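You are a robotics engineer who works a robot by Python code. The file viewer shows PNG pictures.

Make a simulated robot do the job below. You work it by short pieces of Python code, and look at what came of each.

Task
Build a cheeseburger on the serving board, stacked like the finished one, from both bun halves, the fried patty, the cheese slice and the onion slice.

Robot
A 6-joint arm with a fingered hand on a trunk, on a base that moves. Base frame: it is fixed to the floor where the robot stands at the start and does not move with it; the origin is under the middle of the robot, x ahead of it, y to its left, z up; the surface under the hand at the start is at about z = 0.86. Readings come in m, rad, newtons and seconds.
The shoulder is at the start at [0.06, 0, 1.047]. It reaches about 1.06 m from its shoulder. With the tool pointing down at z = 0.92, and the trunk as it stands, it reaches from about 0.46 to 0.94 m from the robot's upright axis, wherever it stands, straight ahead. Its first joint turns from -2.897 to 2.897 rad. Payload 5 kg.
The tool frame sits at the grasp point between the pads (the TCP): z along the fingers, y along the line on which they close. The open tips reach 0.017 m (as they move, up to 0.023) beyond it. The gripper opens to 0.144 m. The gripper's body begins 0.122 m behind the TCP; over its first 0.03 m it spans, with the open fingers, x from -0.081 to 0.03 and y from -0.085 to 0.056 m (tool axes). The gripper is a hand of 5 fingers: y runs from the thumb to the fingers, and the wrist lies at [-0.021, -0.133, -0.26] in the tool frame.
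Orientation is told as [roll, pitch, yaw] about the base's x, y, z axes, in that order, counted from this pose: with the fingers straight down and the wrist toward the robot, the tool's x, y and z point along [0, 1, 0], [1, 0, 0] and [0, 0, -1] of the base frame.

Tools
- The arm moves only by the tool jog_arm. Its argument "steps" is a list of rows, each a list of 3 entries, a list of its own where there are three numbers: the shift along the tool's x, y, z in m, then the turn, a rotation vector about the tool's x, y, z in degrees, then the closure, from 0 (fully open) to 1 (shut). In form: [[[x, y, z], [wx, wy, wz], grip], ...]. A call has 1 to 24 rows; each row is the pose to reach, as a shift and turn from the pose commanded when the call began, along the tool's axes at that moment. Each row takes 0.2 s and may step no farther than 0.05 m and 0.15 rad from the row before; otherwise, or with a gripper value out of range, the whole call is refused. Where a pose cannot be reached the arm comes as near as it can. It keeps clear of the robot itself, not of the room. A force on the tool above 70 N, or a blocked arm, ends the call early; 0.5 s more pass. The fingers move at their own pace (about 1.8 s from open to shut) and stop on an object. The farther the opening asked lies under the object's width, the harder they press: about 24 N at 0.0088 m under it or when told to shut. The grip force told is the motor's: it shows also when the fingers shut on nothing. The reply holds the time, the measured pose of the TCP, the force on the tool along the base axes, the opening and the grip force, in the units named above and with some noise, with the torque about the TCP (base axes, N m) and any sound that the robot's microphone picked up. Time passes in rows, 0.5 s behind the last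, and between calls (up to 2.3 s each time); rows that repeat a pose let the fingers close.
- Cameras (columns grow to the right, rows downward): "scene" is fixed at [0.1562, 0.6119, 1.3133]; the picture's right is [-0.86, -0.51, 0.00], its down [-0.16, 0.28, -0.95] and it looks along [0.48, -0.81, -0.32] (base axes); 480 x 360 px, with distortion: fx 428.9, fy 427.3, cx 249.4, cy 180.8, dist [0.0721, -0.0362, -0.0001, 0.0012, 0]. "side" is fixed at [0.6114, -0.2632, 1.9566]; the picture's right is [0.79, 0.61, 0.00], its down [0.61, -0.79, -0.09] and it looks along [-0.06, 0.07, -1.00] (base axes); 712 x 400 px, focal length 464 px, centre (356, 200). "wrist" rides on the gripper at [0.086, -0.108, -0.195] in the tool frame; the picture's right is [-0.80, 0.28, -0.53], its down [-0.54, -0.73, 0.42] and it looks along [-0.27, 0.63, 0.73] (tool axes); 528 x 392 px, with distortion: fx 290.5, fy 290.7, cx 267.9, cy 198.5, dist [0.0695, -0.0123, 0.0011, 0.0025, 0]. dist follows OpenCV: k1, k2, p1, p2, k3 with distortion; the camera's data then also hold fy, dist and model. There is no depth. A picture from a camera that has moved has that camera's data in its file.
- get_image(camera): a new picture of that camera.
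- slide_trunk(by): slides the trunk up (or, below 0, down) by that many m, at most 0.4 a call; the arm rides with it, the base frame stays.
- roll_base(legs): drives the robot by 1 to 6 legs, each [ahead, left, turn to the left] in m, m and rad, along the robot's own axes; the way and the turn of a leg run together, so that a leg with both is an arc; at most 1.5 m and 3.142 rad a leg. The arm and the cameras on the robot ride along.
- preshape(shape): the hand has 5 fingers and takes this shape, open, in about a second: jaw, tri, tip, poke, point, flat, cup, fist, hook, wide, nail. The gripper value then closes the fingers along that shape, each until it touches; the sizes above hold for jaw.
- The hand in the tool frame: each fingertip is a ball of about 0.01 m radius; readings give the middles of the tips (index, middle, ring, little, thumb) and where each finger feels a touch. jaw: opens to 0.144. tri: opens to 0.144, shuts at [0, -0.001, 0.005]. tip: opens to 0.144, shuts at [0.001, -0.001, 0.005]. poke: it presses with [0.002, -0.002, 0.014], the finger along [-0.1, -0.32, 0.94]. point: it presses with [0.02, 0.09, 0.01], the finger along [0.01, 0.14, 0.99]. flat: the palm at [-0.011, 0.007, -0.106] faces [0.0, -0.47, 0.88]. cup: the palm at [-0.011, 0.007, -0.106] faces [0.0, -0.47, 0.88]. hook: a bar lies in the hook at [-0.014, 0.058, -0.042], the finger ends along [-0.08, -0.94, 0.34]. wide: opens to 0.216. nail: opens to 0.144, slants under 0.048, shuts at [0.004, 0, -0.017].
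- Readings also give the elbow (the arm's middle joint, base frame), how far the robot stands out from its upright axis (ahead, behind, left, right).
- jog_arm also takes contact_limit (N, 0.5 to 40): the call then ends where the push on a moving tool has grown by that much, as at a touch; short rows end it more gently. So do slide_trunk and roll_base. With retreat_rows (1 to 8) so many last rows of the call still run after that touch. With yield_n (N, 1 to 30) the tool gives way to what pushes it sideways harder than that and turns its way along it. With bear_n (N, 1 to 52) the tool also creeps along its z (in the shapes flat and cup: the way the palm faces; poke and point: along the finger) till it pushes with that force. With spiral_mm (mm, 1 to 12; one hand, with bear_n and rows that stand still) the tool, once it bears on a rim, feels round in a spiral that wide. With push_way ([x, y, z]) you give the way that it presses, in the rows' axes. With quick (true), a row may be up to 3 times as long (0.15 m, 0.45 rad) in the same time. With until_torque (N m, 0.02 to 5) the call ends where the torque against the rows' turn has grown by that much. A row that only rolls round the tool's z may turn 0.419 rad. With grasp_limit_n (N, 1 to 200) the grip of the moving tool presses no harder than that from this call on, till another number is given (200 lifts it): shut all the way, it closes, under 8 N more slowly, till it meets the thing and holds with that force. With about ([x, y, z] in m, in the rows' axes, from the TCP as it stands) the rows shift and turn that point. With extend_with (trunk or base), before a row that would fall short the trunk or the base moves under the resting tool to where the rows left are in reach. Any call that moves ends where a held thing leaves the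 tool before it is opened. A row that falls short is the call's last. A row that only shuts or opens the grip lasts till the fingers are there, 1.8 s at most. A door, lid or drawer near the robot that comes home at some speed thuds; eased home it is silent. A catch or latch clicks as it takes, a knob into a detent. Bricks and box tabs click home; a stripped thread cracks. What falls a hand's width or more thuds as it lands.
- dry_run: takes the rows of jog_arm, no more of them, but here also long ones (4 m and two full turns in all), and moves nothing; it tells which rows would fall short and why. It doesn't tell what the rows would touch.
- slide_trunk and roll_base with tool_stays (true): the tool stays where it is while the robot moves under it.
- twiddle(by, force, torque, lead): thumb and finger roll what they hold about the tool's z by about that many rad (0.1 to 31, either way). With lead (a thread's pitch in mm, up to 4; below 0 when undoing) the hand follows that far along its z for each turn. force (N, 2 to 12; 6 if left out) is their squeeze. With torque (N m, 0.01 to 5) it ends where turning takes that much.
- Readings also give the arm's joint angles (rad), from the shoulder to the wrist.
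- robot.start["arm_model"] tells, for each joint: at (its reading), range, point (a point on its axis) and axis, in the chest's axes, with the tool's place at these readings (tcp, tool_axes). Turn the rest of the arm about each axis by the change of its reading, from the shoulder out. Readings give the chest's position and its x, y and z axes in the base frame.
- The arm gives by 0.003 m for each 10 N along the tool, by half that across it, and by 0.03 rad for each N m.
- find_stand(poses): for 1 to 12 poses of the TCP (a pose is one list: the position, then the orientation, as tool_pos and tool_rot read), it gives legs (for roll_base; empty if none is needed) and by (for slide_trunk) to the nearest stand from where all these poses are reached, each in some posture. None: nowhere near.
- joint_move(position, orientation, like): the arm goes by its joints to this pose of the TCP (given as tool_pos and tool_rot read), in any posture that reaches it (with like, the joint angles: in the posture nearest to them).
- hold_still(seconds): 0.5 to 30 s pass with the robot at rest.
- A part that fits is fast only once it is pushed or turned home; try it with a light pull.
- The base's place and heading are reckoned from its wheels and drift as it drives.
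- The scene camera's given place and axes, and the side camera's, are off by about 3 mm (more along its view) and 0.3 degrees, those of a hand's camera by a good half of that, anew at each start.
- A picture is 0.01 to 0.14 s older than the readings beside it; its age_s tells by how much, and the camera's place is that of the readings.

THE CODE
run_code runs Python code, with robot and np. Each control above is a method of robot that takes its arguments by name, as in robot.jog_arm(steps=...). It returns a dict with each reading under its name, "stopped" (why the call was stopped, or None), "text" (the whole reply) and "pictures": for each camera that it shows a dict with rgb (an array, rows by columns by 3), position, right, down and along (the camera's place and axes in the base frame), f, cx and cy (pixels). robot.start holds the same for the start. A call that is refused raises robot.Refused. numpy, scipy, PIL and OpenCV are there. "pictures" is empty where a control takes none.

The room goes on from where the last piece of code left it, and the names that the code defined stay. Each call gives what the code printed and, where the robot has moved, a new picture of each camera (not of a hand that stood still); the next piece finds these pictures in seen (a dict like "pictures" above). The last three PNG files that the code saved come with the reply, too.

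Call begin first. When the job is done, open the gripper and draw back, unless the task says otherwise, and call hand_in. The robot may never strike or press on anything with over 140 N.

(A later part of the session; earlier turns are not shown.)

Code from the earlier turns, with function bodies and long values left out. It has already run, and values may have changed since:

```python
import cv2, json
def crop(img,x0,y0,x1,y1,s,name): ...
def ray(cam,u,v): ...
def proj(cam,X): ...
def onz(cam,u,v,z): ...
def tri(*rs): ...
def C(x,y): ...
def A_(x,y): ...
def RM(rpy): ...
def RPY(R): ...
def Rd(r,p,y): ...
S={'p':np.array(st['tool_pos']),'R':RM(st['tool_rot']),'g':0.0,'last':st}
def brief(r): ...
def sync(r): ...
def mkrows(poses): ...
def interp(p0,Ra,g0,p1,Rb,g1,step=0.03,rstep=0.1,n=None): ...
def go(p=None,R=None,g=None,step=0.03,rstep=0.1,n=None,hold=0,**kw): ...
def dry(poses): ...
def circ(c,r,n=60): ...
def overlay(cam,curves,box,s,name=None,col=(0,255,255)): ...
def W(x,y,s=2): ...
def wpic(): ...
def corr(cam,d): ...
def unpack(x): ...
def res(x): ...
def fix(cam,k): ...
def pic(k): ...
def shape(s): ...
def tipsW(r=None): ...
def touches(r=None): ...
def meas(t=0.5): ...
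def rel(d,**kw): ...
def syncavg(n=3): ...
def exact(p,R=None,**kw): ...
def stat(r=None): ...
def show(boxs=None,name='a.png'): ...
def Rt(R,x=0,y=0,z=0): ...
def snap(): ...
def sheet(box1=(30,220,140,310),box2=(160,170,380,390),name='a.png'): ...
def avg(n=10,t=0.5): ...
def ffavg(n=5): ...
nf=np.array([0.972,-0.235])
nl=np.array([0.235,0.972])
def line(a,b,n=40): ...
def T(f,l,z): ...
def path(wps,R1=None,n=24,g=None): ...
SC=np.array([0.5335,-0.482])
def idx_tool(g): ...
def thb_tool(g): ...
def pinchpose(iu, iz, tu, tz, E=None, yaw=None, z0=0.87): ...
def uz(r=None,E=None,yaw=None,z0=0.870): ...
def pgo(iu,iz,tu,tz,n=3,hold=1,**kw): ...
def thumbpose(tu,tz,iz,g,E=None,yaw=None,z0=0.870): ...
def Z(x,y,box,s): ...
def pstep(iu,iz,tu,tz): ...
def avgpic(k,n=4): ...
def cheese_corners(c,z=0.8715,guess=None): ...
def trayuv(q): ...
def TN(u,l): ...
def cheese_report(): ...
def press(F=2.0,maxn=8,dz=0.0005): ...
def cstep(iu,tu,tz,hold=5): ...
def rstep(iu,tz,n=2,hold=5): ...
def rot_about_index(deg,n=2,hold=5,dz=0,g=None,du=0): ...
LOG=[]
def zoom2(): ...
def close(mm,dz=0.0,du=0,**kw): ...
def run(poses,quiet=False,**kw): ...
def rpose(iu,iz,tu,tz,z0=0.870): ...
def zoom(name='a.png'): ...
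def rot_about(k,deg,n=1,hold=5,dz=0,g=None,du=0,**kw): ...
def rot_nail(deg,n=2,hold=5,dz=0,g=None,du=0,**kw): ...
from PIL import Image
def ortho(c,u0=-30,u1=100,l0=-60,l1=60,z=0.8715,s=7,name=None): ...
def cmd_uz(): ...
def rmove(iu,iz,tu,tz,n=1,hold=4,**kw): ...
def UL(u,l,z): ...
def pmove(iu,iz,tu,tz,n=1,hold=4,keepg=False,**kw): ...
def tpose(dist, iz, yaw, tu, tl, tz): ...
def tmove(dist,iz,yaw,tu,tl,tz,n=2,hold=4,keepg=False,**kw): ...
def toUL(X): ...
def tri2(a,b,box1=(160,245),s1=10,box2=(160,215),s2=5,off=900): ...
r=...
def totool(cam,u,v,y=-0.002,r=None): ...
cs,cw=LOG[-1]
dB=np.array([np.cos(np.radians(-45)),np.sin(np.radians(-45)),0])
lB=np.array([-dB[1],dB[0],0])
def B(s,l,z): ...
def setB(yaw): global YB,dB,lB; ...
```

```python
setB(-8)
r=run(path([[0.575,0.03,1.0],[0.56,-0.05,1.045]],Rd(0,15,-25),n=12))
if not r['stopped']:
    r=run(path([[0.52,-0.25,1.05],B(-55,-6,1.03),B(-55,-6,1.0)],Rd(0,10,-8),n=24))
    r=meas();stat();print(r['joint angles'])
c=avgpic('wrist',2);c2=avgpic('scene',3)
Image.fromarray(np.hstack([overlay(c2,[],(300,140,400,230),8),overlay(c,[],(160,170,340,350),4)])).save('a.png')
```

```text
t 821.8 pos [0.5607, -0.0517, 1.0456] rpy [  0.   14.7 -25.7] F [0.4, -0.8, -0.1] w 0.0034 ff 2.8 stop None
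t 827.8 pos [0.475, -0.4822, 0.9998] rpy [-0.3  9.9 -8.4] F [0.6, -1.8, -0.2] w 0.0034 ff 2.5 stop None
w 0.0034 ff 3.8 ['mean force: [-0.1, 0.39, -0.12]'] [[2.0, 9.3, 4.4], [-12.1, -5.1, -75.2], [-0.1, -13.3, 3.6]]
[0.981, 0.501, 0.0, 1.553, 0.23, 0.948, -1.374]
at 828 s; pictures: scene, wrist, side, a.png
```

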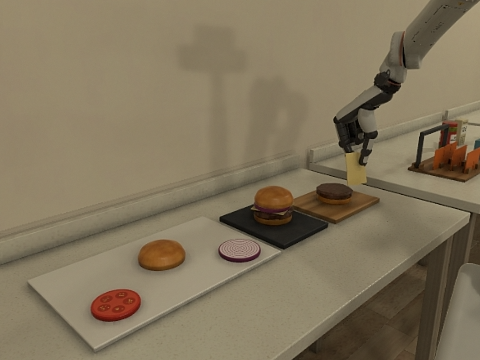

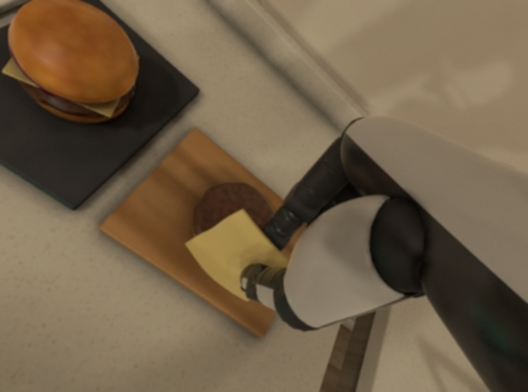

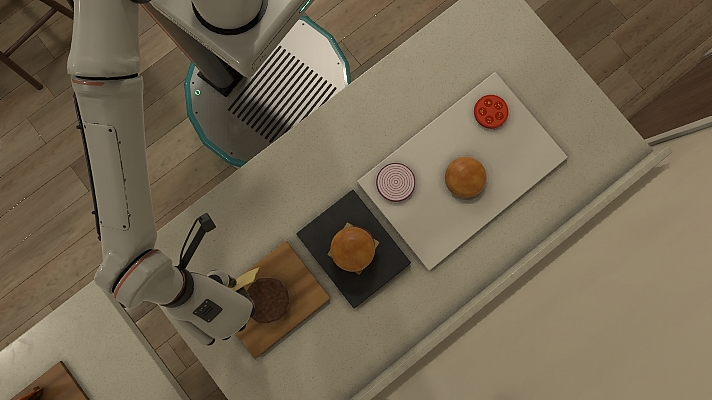

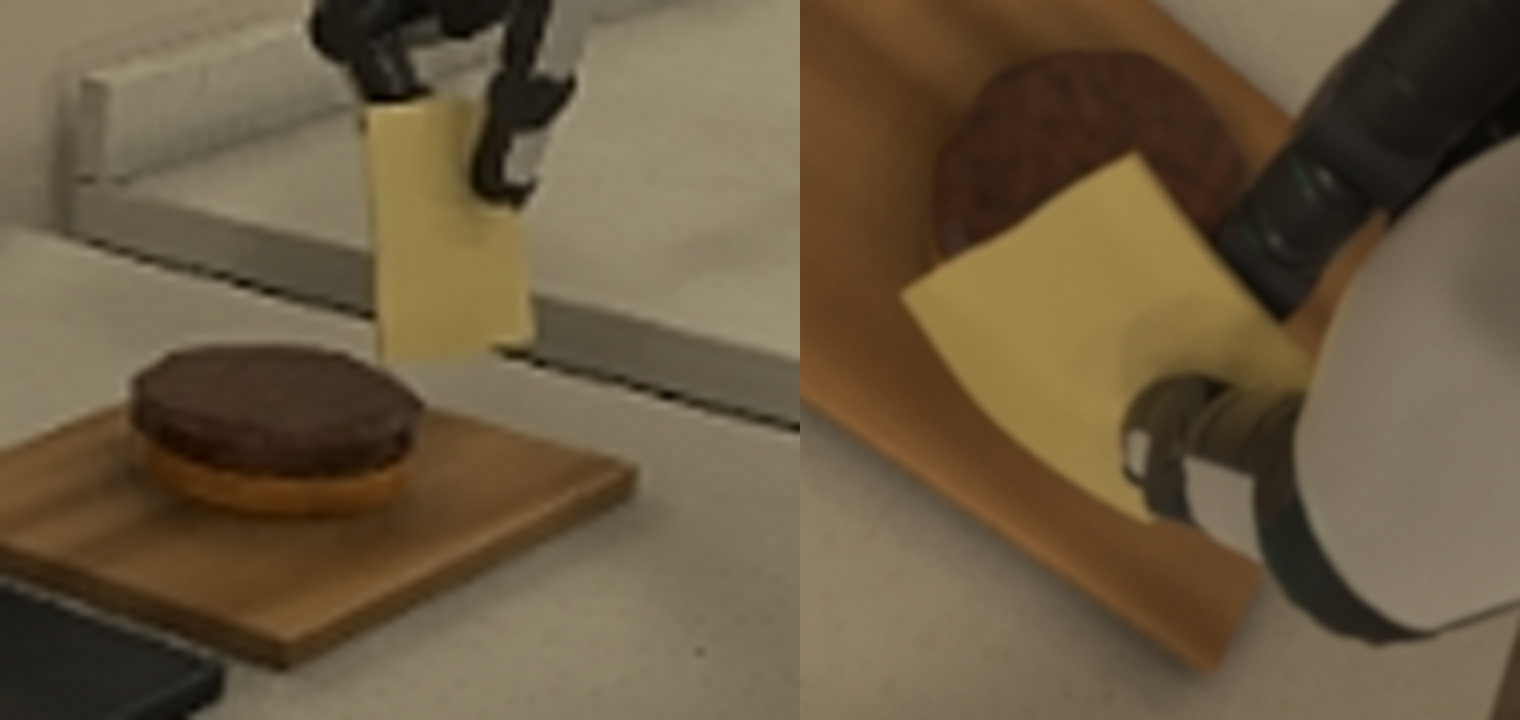

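```python
def bsheet(name='a.png'): sheet(box1=(305,150,385,225),box2=(150,160,350,370),name=name)
LOG.clear()
r=go(B(-55,-6,0.962),Rd(0,12,-8),n=5,hold=2,quiet=True);snap();print(touches())
r=go(B(-40,-6,0.957),Rd(0,12,-8),n=3,hold=2,quiet=True);snap();print(touches())
r=go(B(-24,-6,0.950),Rd(0,10,-8),n=3,hold=2,quiet=True);snap();print(touches())
r=go(B(-10,-6,0.943),Rd(0,4,-8),n=3,hold=2,quiet=True);snap();stat()
bsheet()
```

```text
['mean force: [0.14, -0.12, -0.41]']
['mean force: [-0.01, -0.06, -0.06]']
['mean force: [-0.02, 0.12, -0.04]']
w 0.0034 ff 3.3 ['mean force: [-0.23, 0.28, 0.07]'] [[2.0, 9.3, 4.4], [-12.1, -5.1, -75.2], [-0.1, -13.3, 3.6]]
at 834 s; pictures: scene, wrist, side, a.png
```

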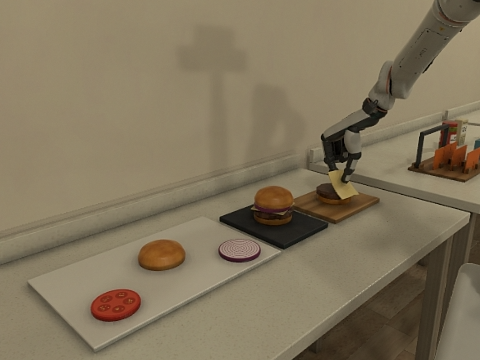

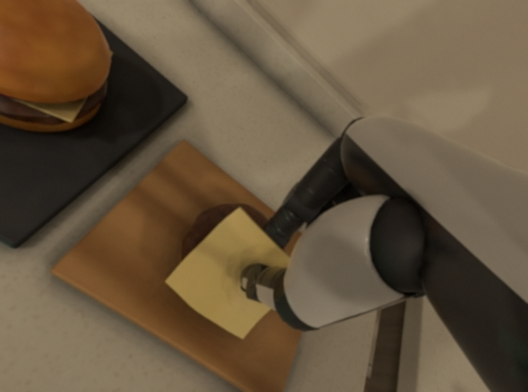

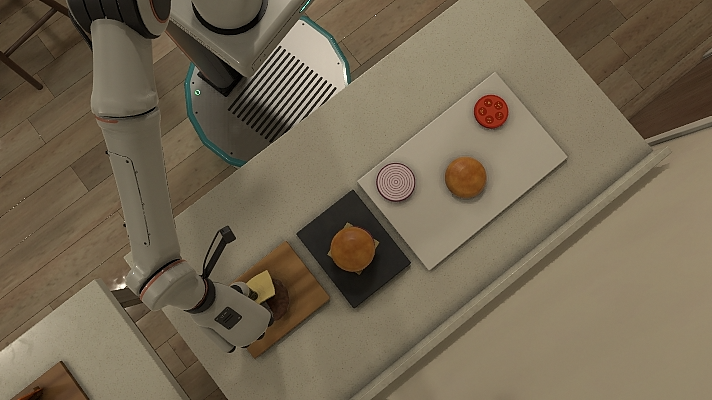

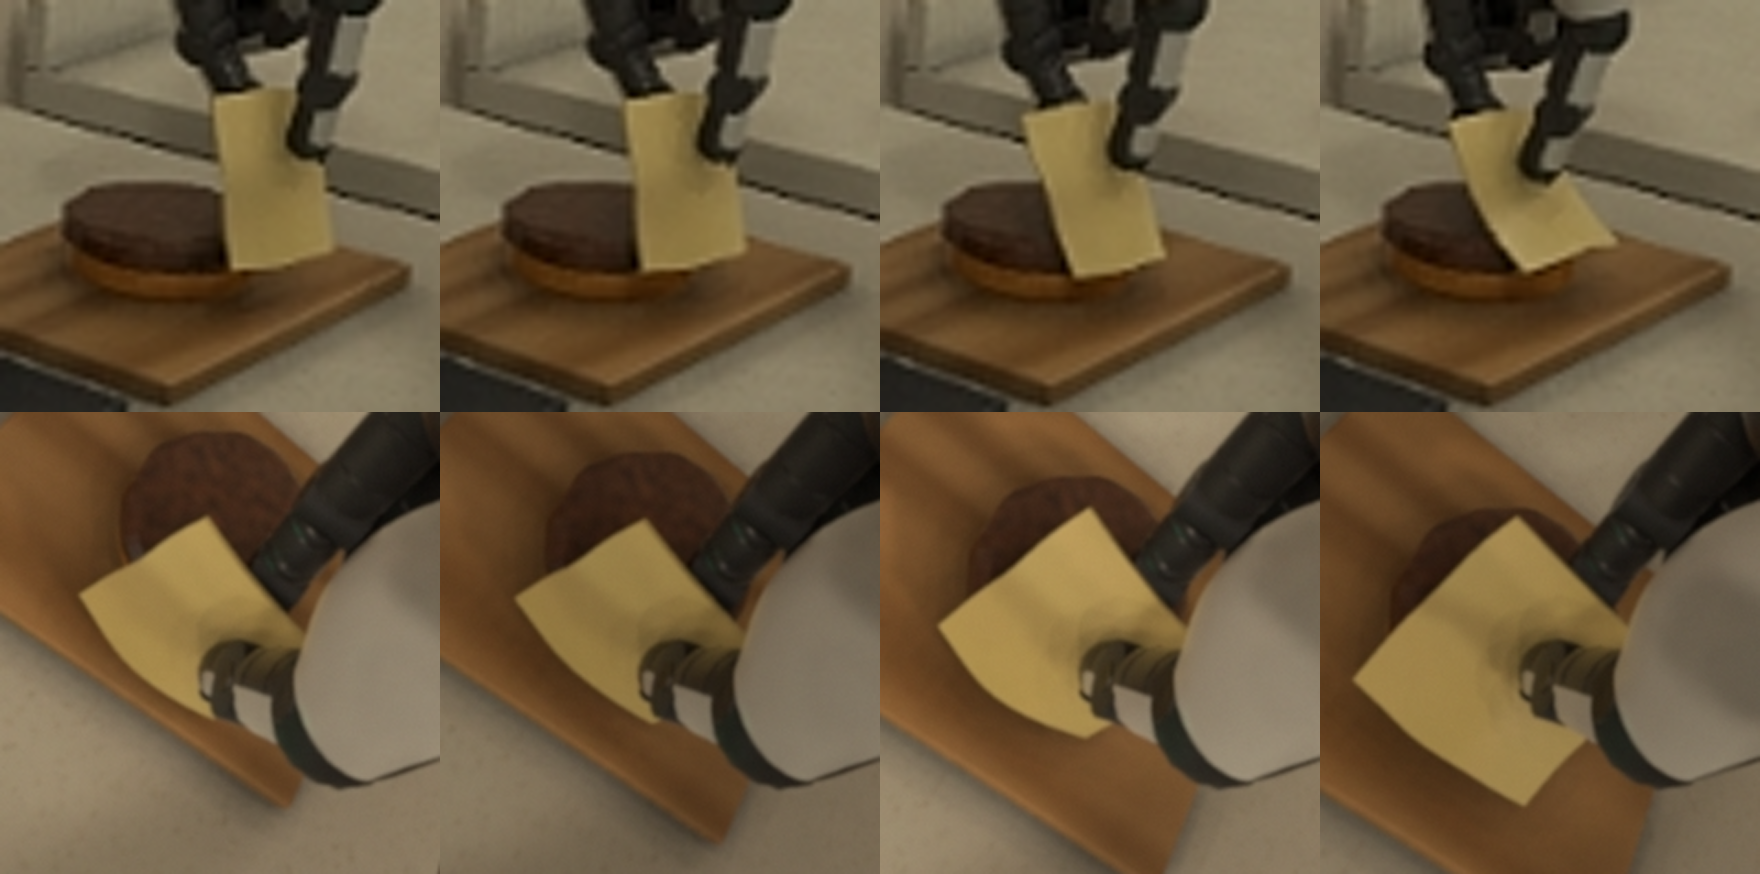

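```python
LOG.clear()
r=go(B(2,-6,0.937),Rd(0,-5,-8),n=3,hold=2,quiet=True);snap();print(touches())
r=go(B(10,-6,0.931),Rd(0,-15,-8),n=3,hold=4,quiet=True);snap();stat();print(r['joint angles'])
def orthoB(c,z,s=5,w=75):
    U,L=np.meshgrid(np.arange(-w,w,1/s),np.arange(w,-w,-1/s))
    P=np.array([SC[0],SC[1],z])+np.outer(U.ravel()/1000,dB)+np.outer(L.ravel()/1000,lB)
    q=proj(c,P).reshape(*U.shape,2).astype(np.float32)
    im=np.clip(cv2.remap(c['rgb'],q[...,0],q[...,1],cv2.INTER_CUBIC)*1.4,0,255).astype(np.uint8)
    cv2.circle(im,(w*s,w*s),int(47*s),(0,255,255),1);cv2.circle(im,(w*s,w*s),3,(0,255,255),-1)
    for u in (-42.5,42.5):
        cv2.line(im,(int((u+w)*s),0),(int((u+w)*s),2*w*s),(90,90,220),1);cv2.line(im,(0,int((u+w)*s)),(2*w*s,int((u+w)*s)),(90,90,220),1)
    return im
bsheet()
Image.fromarray(np.hstack([orthoB(avgpic('wrist',2),0.907),orthoB(avgpic('side',3),0.907)])).save('b.png')
```

```text
['mean force: [0.3, -0.35, -0.05]']
w 0.0034 ff 2.8 ['mean force: [-0.27, 0.22, 0.08]'] [[2.1, 9.1, 5.5], [-12.1, -5.1, -75.2], [-0.1, -13.3, 3.6]]
[1.044, 0.627, 0.0, 1.724, 1.222, 0.791, -2.25]
at 837 s; pictures: scene, wrist, side, a.png, b.png
```

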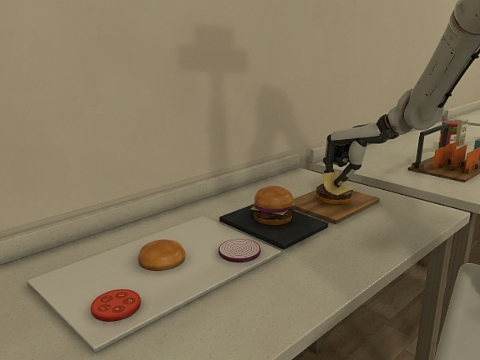

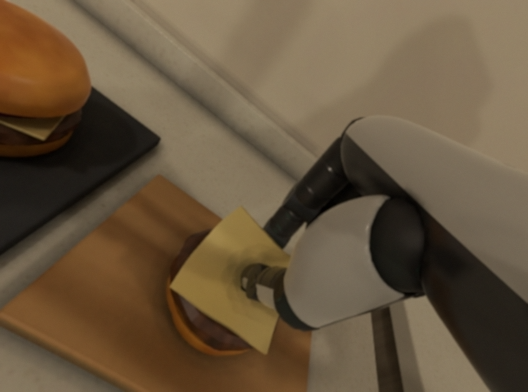

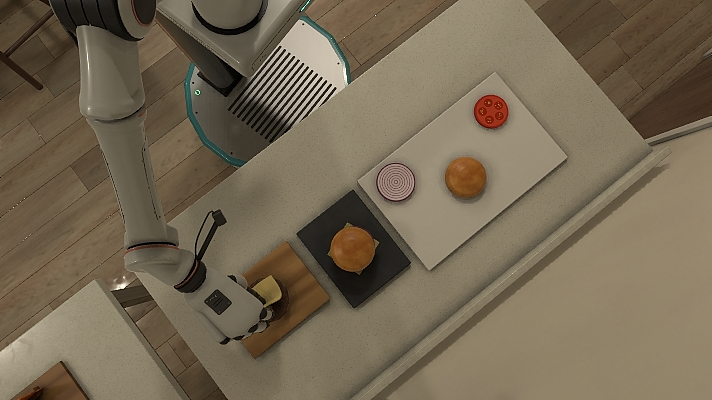

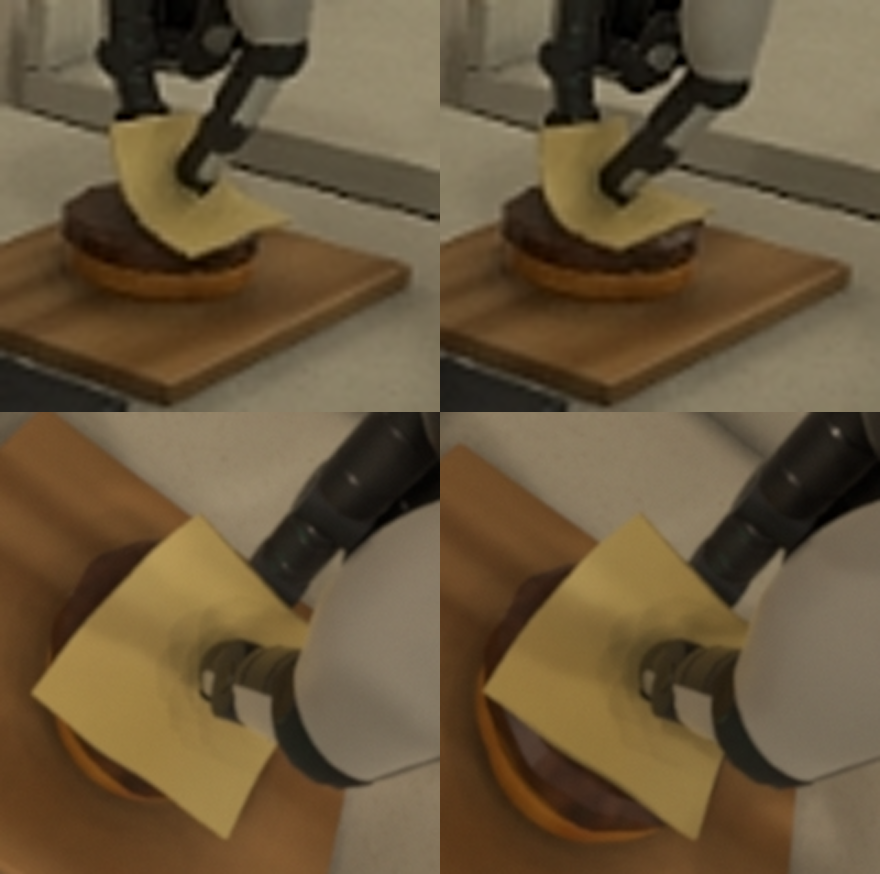

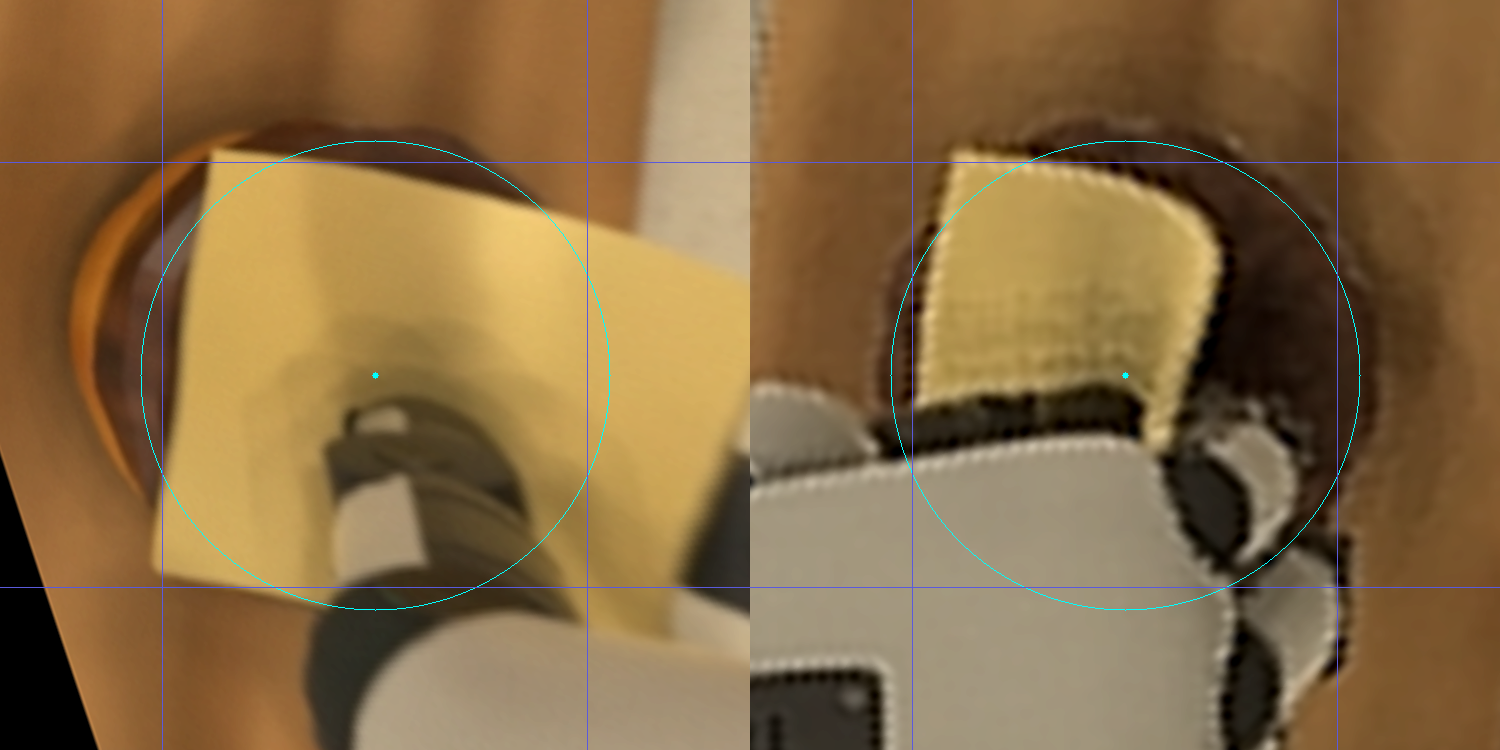

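```python
for z in (0.929,0.9275,0.926,0.9245,0.923):
    r=go(B(9,-2,z),n=1,hold=5,quiet=True);print(z,r['tool_pos'],touches(),np.round(tipsW()[4],4))
    if r['mean force'][2]>0.5 or r['stopped']: break
Image.fromarray(np.hstack([orthoB(avgpic('wrist',2),0.907),orthoB(avgpic('side',3),0.907)])).save('b.png')
```

```text
0.929 [0.5389, -0.488, 0.9305] ['mean force: [0.17, -1.08, 1.84]'] [ 0.5282 -0.4858  0.9246]
at 838 s; pictures: scene, wrist, side, b.png
```

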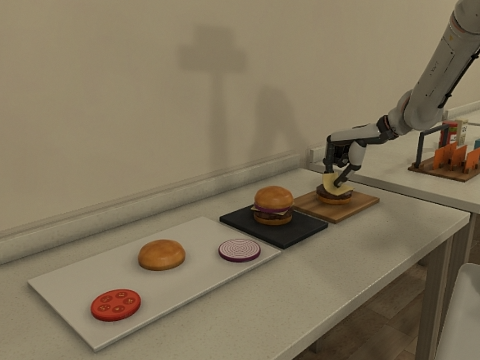

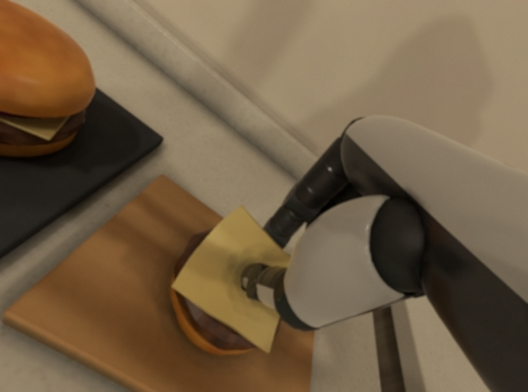

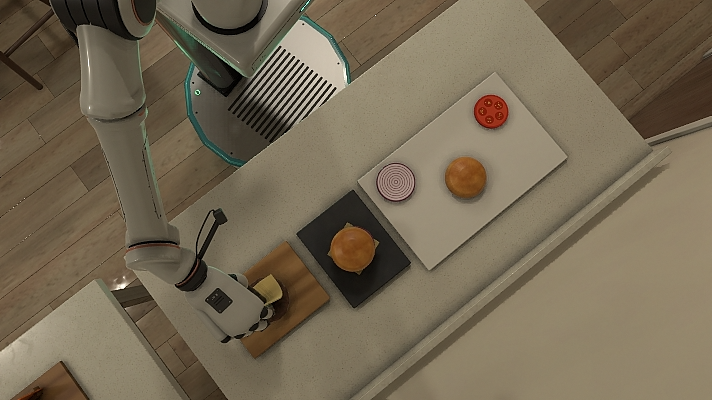

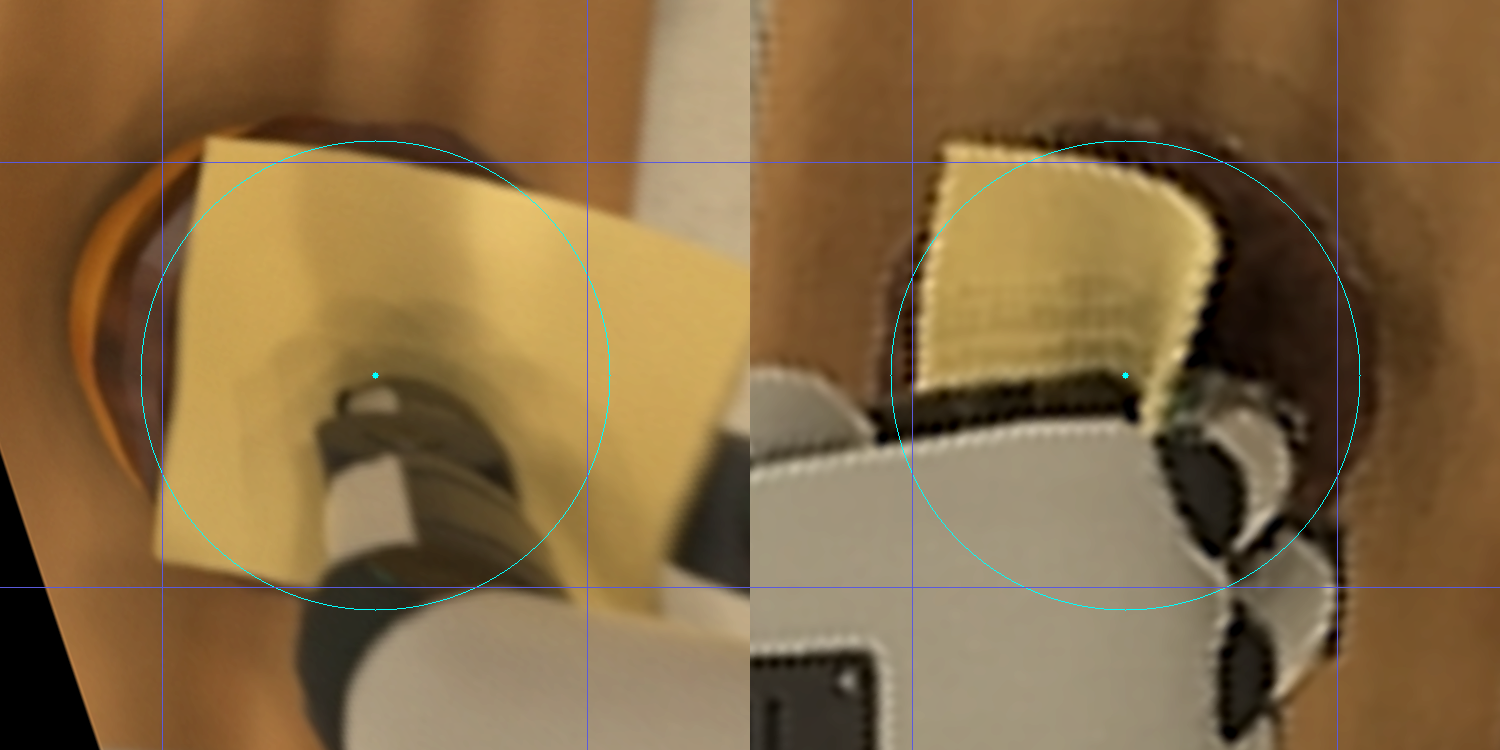

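```python
g_=S['g'];th0=S['p']+S['R']@np.array([0,-0.0113,0.0038]);print(th0)
def bmove(dist,diz,tz,n=2,hold=3,**kw):
    p,R,g=pinchpose(dist,tz+diz,0,tz,E=th0[:2],yaw=YB,z0=th0[2])
    ps=interp(S['p'],S['R'],S['g'],p,R,g,0.03,0.1,n)
    r=run(ps+[ps[-1]]*hold,quiet=True,**kw);print(dist,round(g,3),np.round(tipsW()[[0,4]],4).tolist(),r['finger_force'],touches());return r
LOG.clear()
bmove(30,5,0,n=2);snap()
bmove(42,6,-1,n=3);snap()
bmove(54,7,-1.5,n=3);snap()
bmove(68,8,-1.5,n=3);snap()
bsheet()
```

```text
[ 0.5323 -0.4839  0.9224]
30 0.94 [[0.5594, -0.4876, 0.9291], [0.5298, -0.4845, 0.9243]] 0.2 ['mean force: [0.11, 0.17, 2.3]']
42 0.857 [[0.566, -0.4904, 0.9289], [0.5298, -0.4864, 0.9243]] 3.0 ['mean force: [0.65, 0.03, 3.23]']
54 0.773 [[0.5835, -0.4938, 0.9297], [0.5298, -0.4869, 0.9209]] 0.0 ['mean force: [0.79, 0.14, 3.19]']
68 0.676 [[0.5959, -0.4952, 0.9323], [0.5268, -0.4858, 0.924]] 0.0 ['mean force: [0.96, 0.02, 2.65]']
at 844 s; pictures: scene, wrist, side, a.png
```

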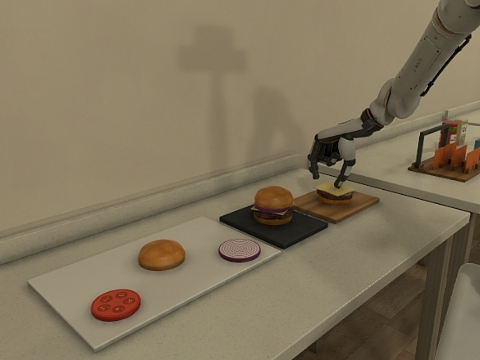

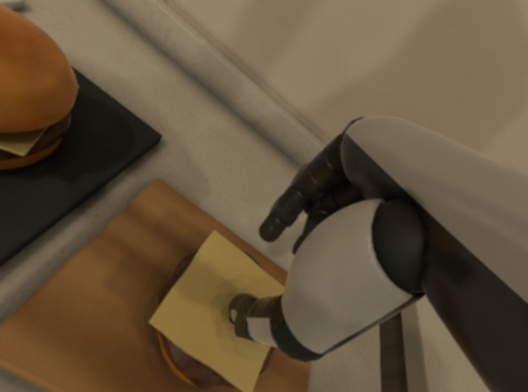

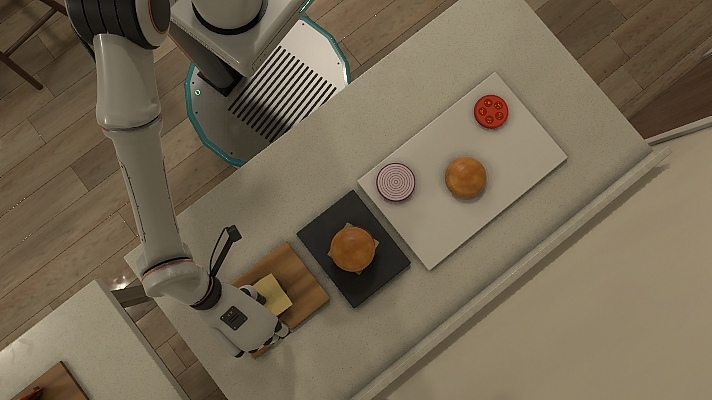

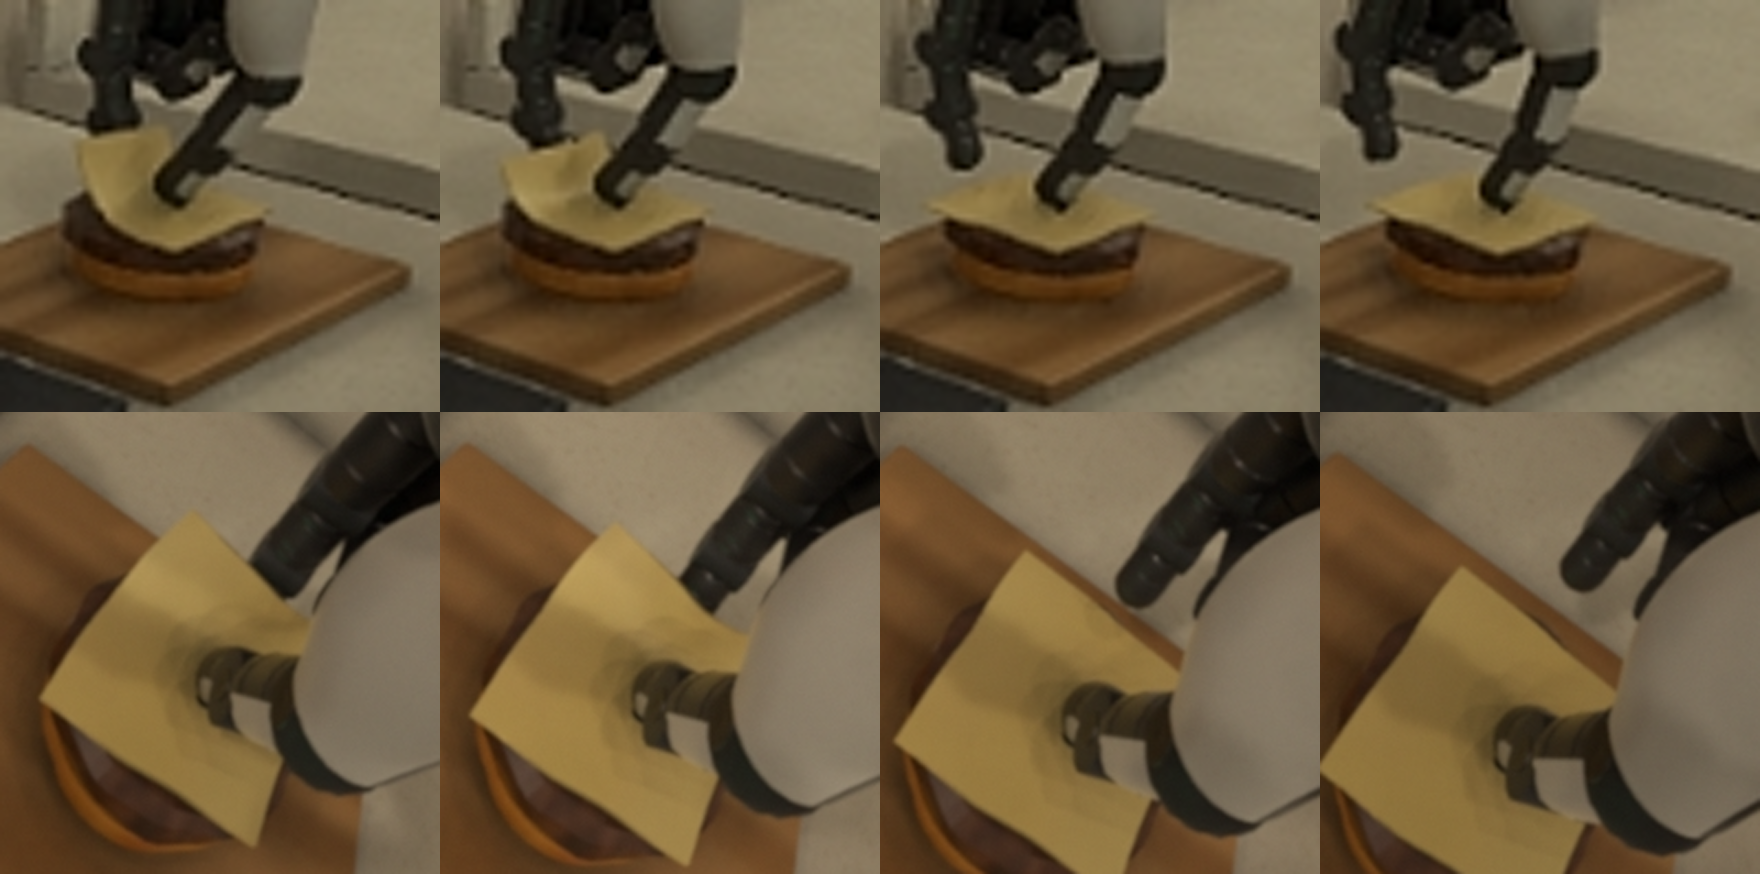

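```python
go(S['p']+[0,0,0.012],n=3,quiet=True)
go(S['p']+[0,0,0.06],Rd(0,10,-8),n=5,hold=1)
cw=avgpic('wrist',2)
run(path([[0.53,-0.42,1.05],[0.55,-0.2,1.05],[0.58,-0.09,1.02]],Rd(0,15,-30),n=20))
c2=avgpic('scene',4);c3=avgpic('side',4)
Image.fromarray(np.hstack([orthoB(cw,0.910),orthoB(c3,0.910)])).save('b.png')
Image.fromarray(overlay(c2,[],(240,165,390,245),9)).save('a.png')
```

```text
t 846.2 pos [0.5636, -0.4908, 1.0021] rpy [ 0.2  9.9 -8.4] F [-0.1, -1.2, 0.3] w 0.0483 ff 0.1 stop None
t 851.2 pos [0.5797, -0.0902, 1.0209] rpy [ -0.1  14.9 -30.3] F [0.1, 0.0, 0.6] w 0.0483 ff 0.2 stop None
at 851 s; pictures: scene, wrist, side, b.png, a.png
```

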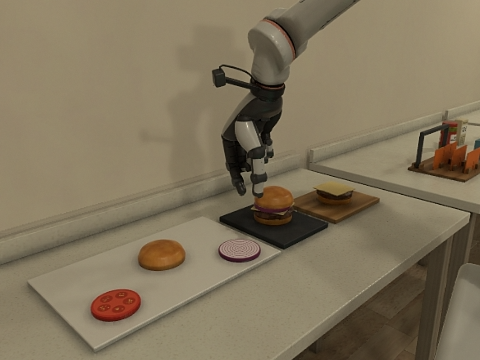

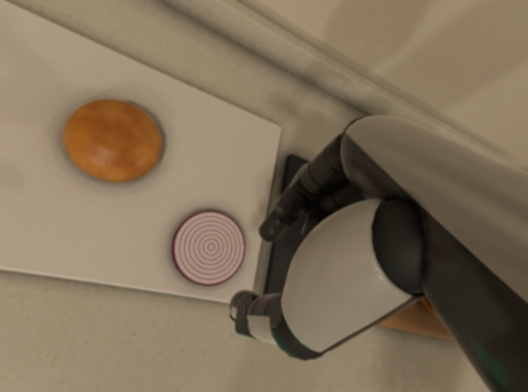

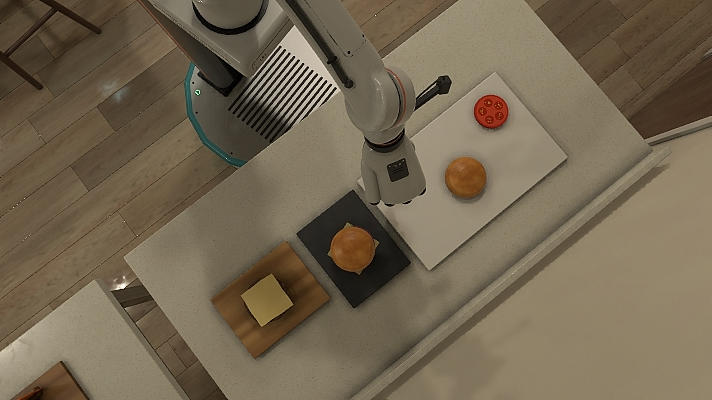

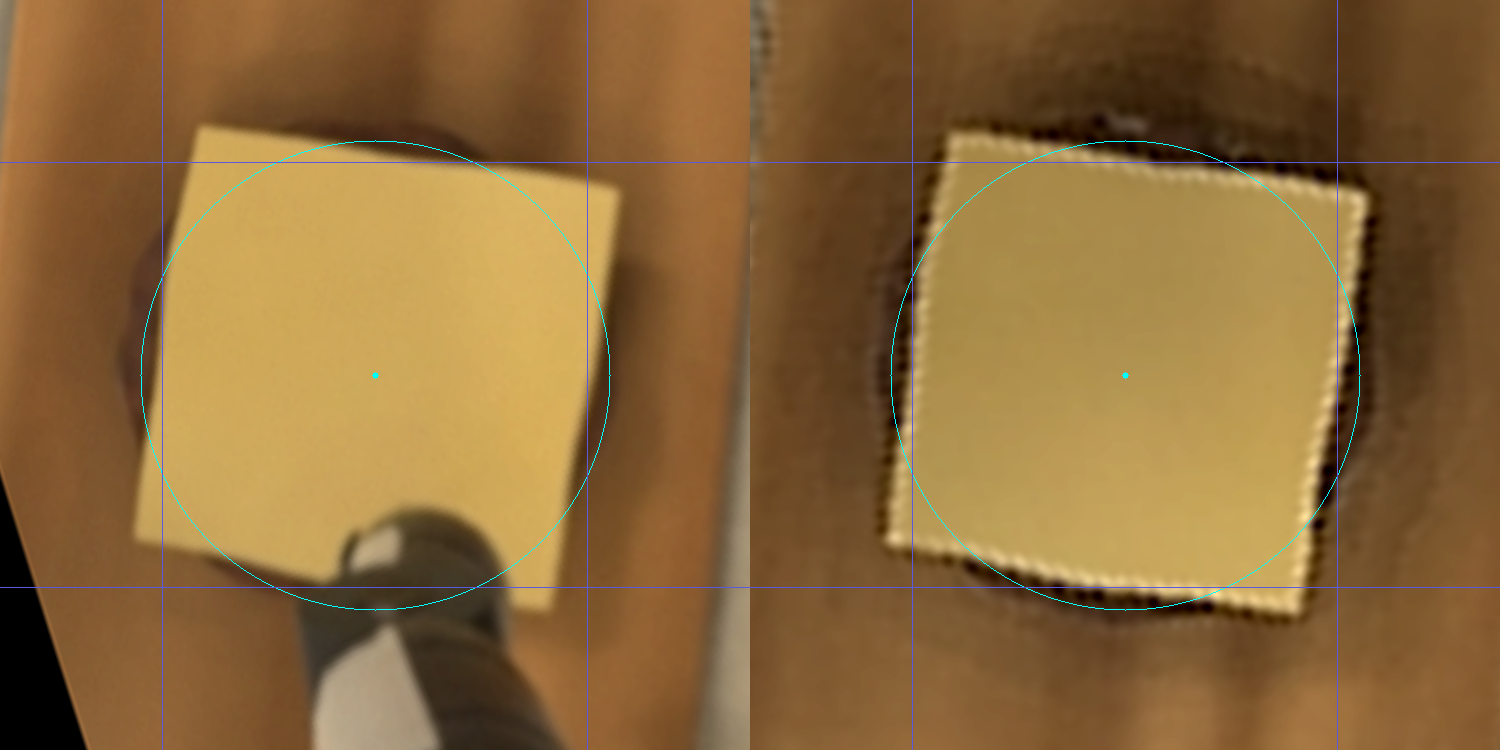

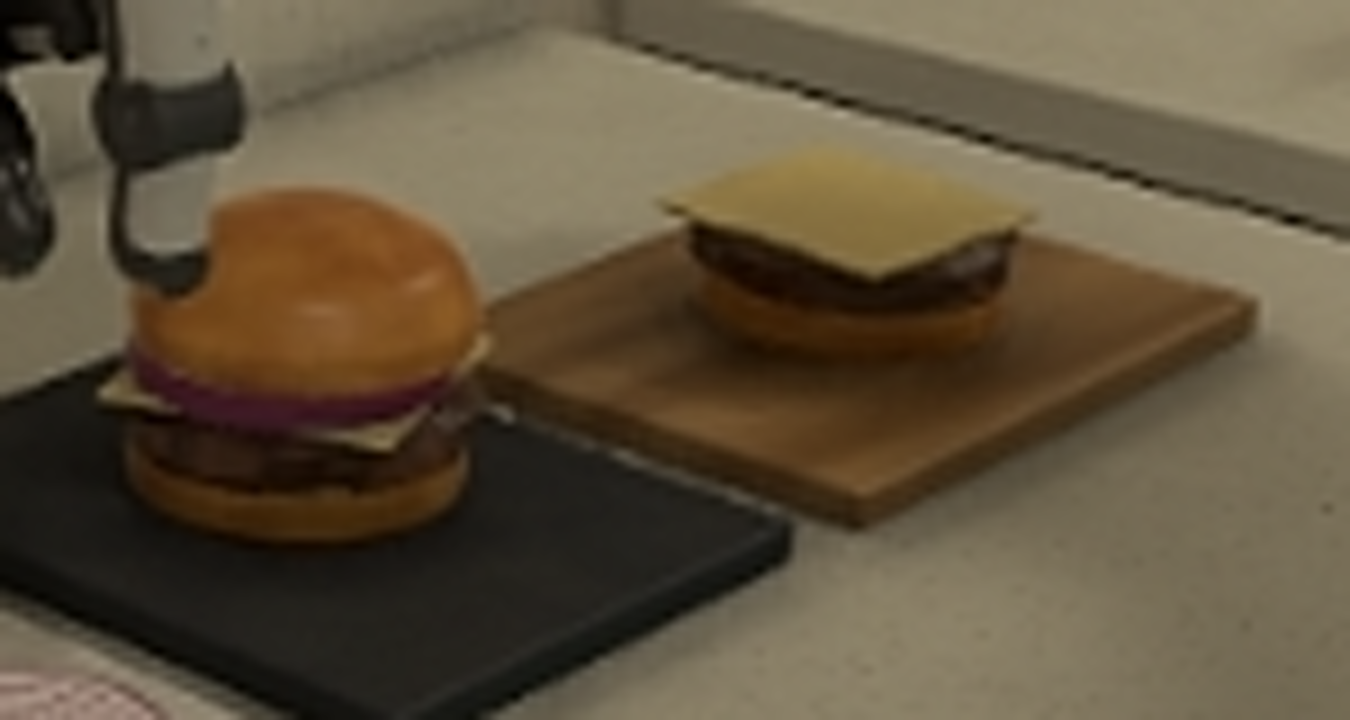

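```python
go([0.575,-0.12,0.95],Rd(0,0,-40),hold=3)
c=avgpic('wrist',3);c2=avgpic('scene',5)
ON=np.array([0.6005,-0.0895])
cur=[circ([*ON,z],0.045) for z in (0.870,0.8785)]
q=proj(c,np.array([[*ON,0.875]]))[0].astype(int)
Image.fromarray(np.hstack([overlay(c2,cur,(210,228,270,273),14)[:630],overlay(c,cur,(q[0]-70,q[1]-63,q[0]+70,q[1]+63),5)])).save('a.png')
```

```text
t 852.7 pos [0.5742, -0.1211, 0.9519] rpy [ -0.1   0.  -40.3] F [-0.2, 0.9, 0.5] w 0.0487 ff 0.0 stop None
at 853 s; pictures: scene, wrist, side, a.png
```

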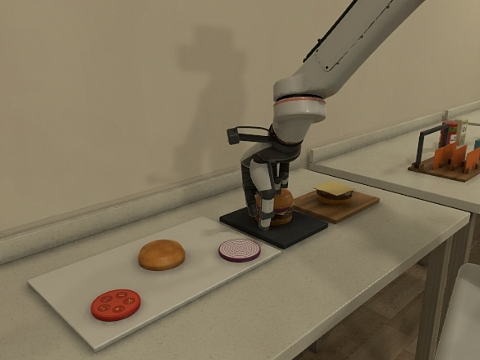

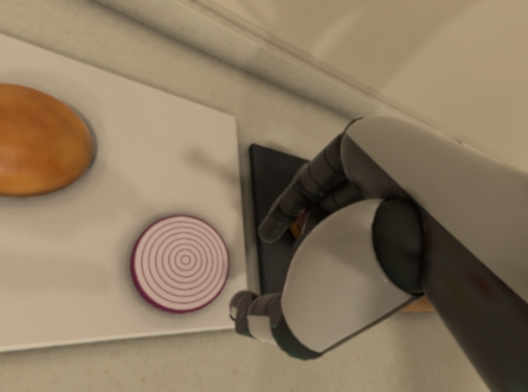

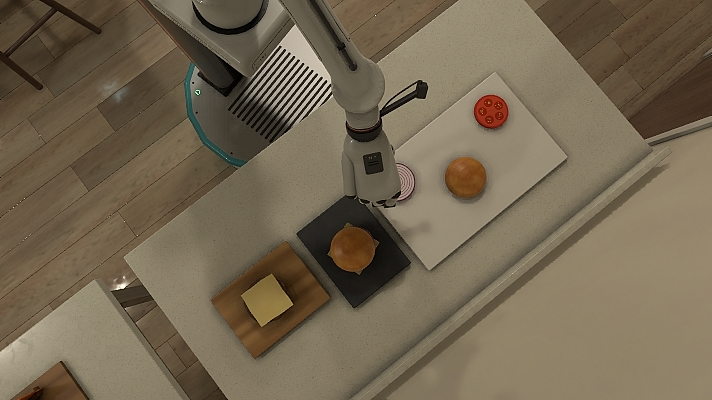

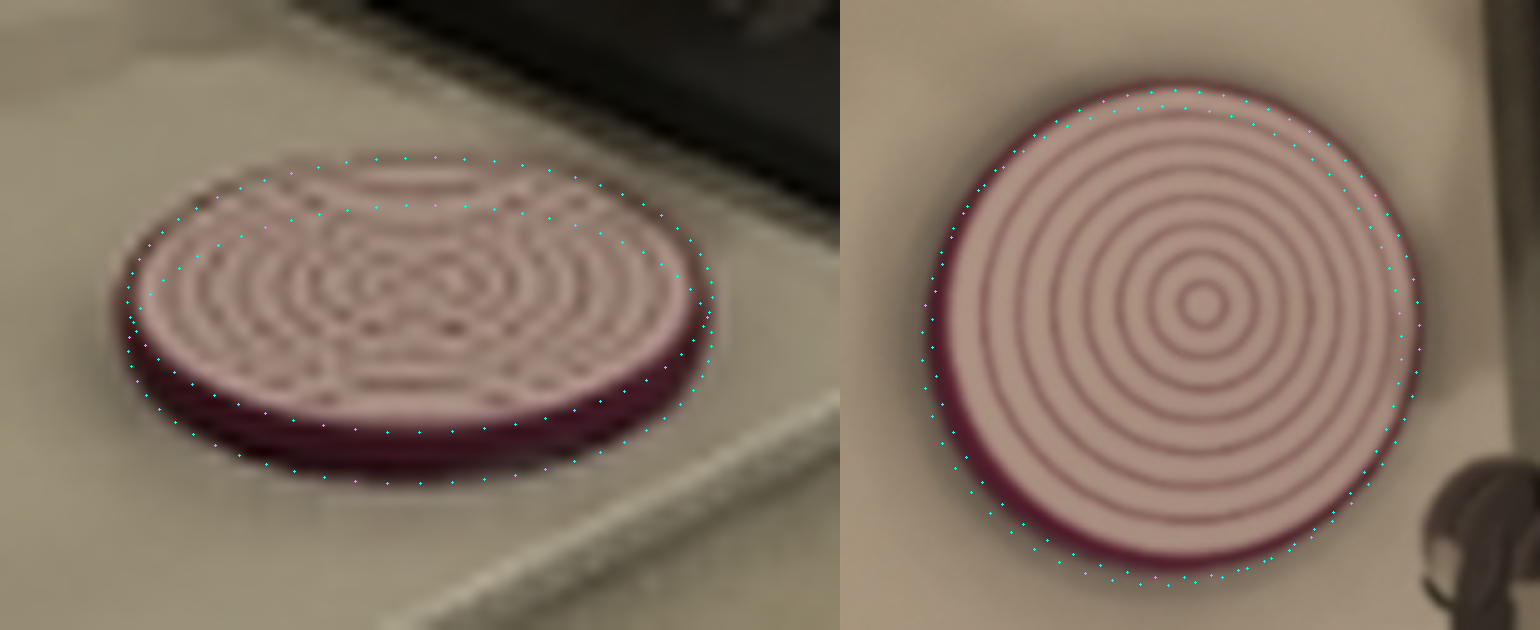

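```python
ON=np.array([0.602,-0.0905]);NF=np.array([*nf,0]);NL=np.array([*nl,0])
def O(f,l,z): return np.array([*ON,0])+NF*f/1000+NL*l/1000+np.array([0,0,z])
print(trayuv(ON))
RO=Rt(Rd(0,0,-13.6),x=-3.0)
go(O(-7,2,0.945),RO,hold=1,quiet=True)
shape('tri');go(g=0.17,n=1,hold=3,quiet=True,grasp_limit_n=4);stat()
exact(O(-7,2,0.905))
def tips_tray():
    t=tipsW()[[0,1,4]];return np.round(np.c_[trayuv(t)*1000,(t[:,2]-0.87)*1000],1).tolist()
print(tips_tray())
for z in (0.892,0.887,0.885,0.8835,0.882,0.881):
    r=go(O(-7,2,z),n=2,hold=4,quiet=True);print(z,tips_tray(),touches())
    if r['mean force'][2]>0.8: break
```

```text
[[ 0.0595 -0.3591]]
w 0.1217 ff 0.1 ['mean force: [0.02, 0.24, 0.08]'] [[12.2, 70.2, 6.1], [-11.7, 69.3, 4.6], [-0.5, -70.1, 5.1]]
!! stopped/err None 0.0365 0.006
!! stopped/err None 0.0349 0.009
t 860.0 pos [0.5944, -0.0878, 0.9399] rpy [ -0.1  -2.5 -13.7] F [0.0, -0.7, -0.5] w 0.1216 ff 0.1 stop None
[[120.9, -346.4, 66.0], [120.9, -370.1, 68.4], [-19.2, -357.5, 61.6]]
!! stopped/err None 0.0434 0.007
0.892 [[120.2, -346.3, 61.1], [120.3, -370.0, 63.4], [-19.8, -357.6, 57.6]] []
Traceback (most recent call last):
  File "code118", line 13, in <module>
    if r['mean force'][2]>0.8: break
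       ~^^^^^^^^^^^^^^
KeyError: 'mean force'
at 860 s; pictures: scene, wrist, side
```

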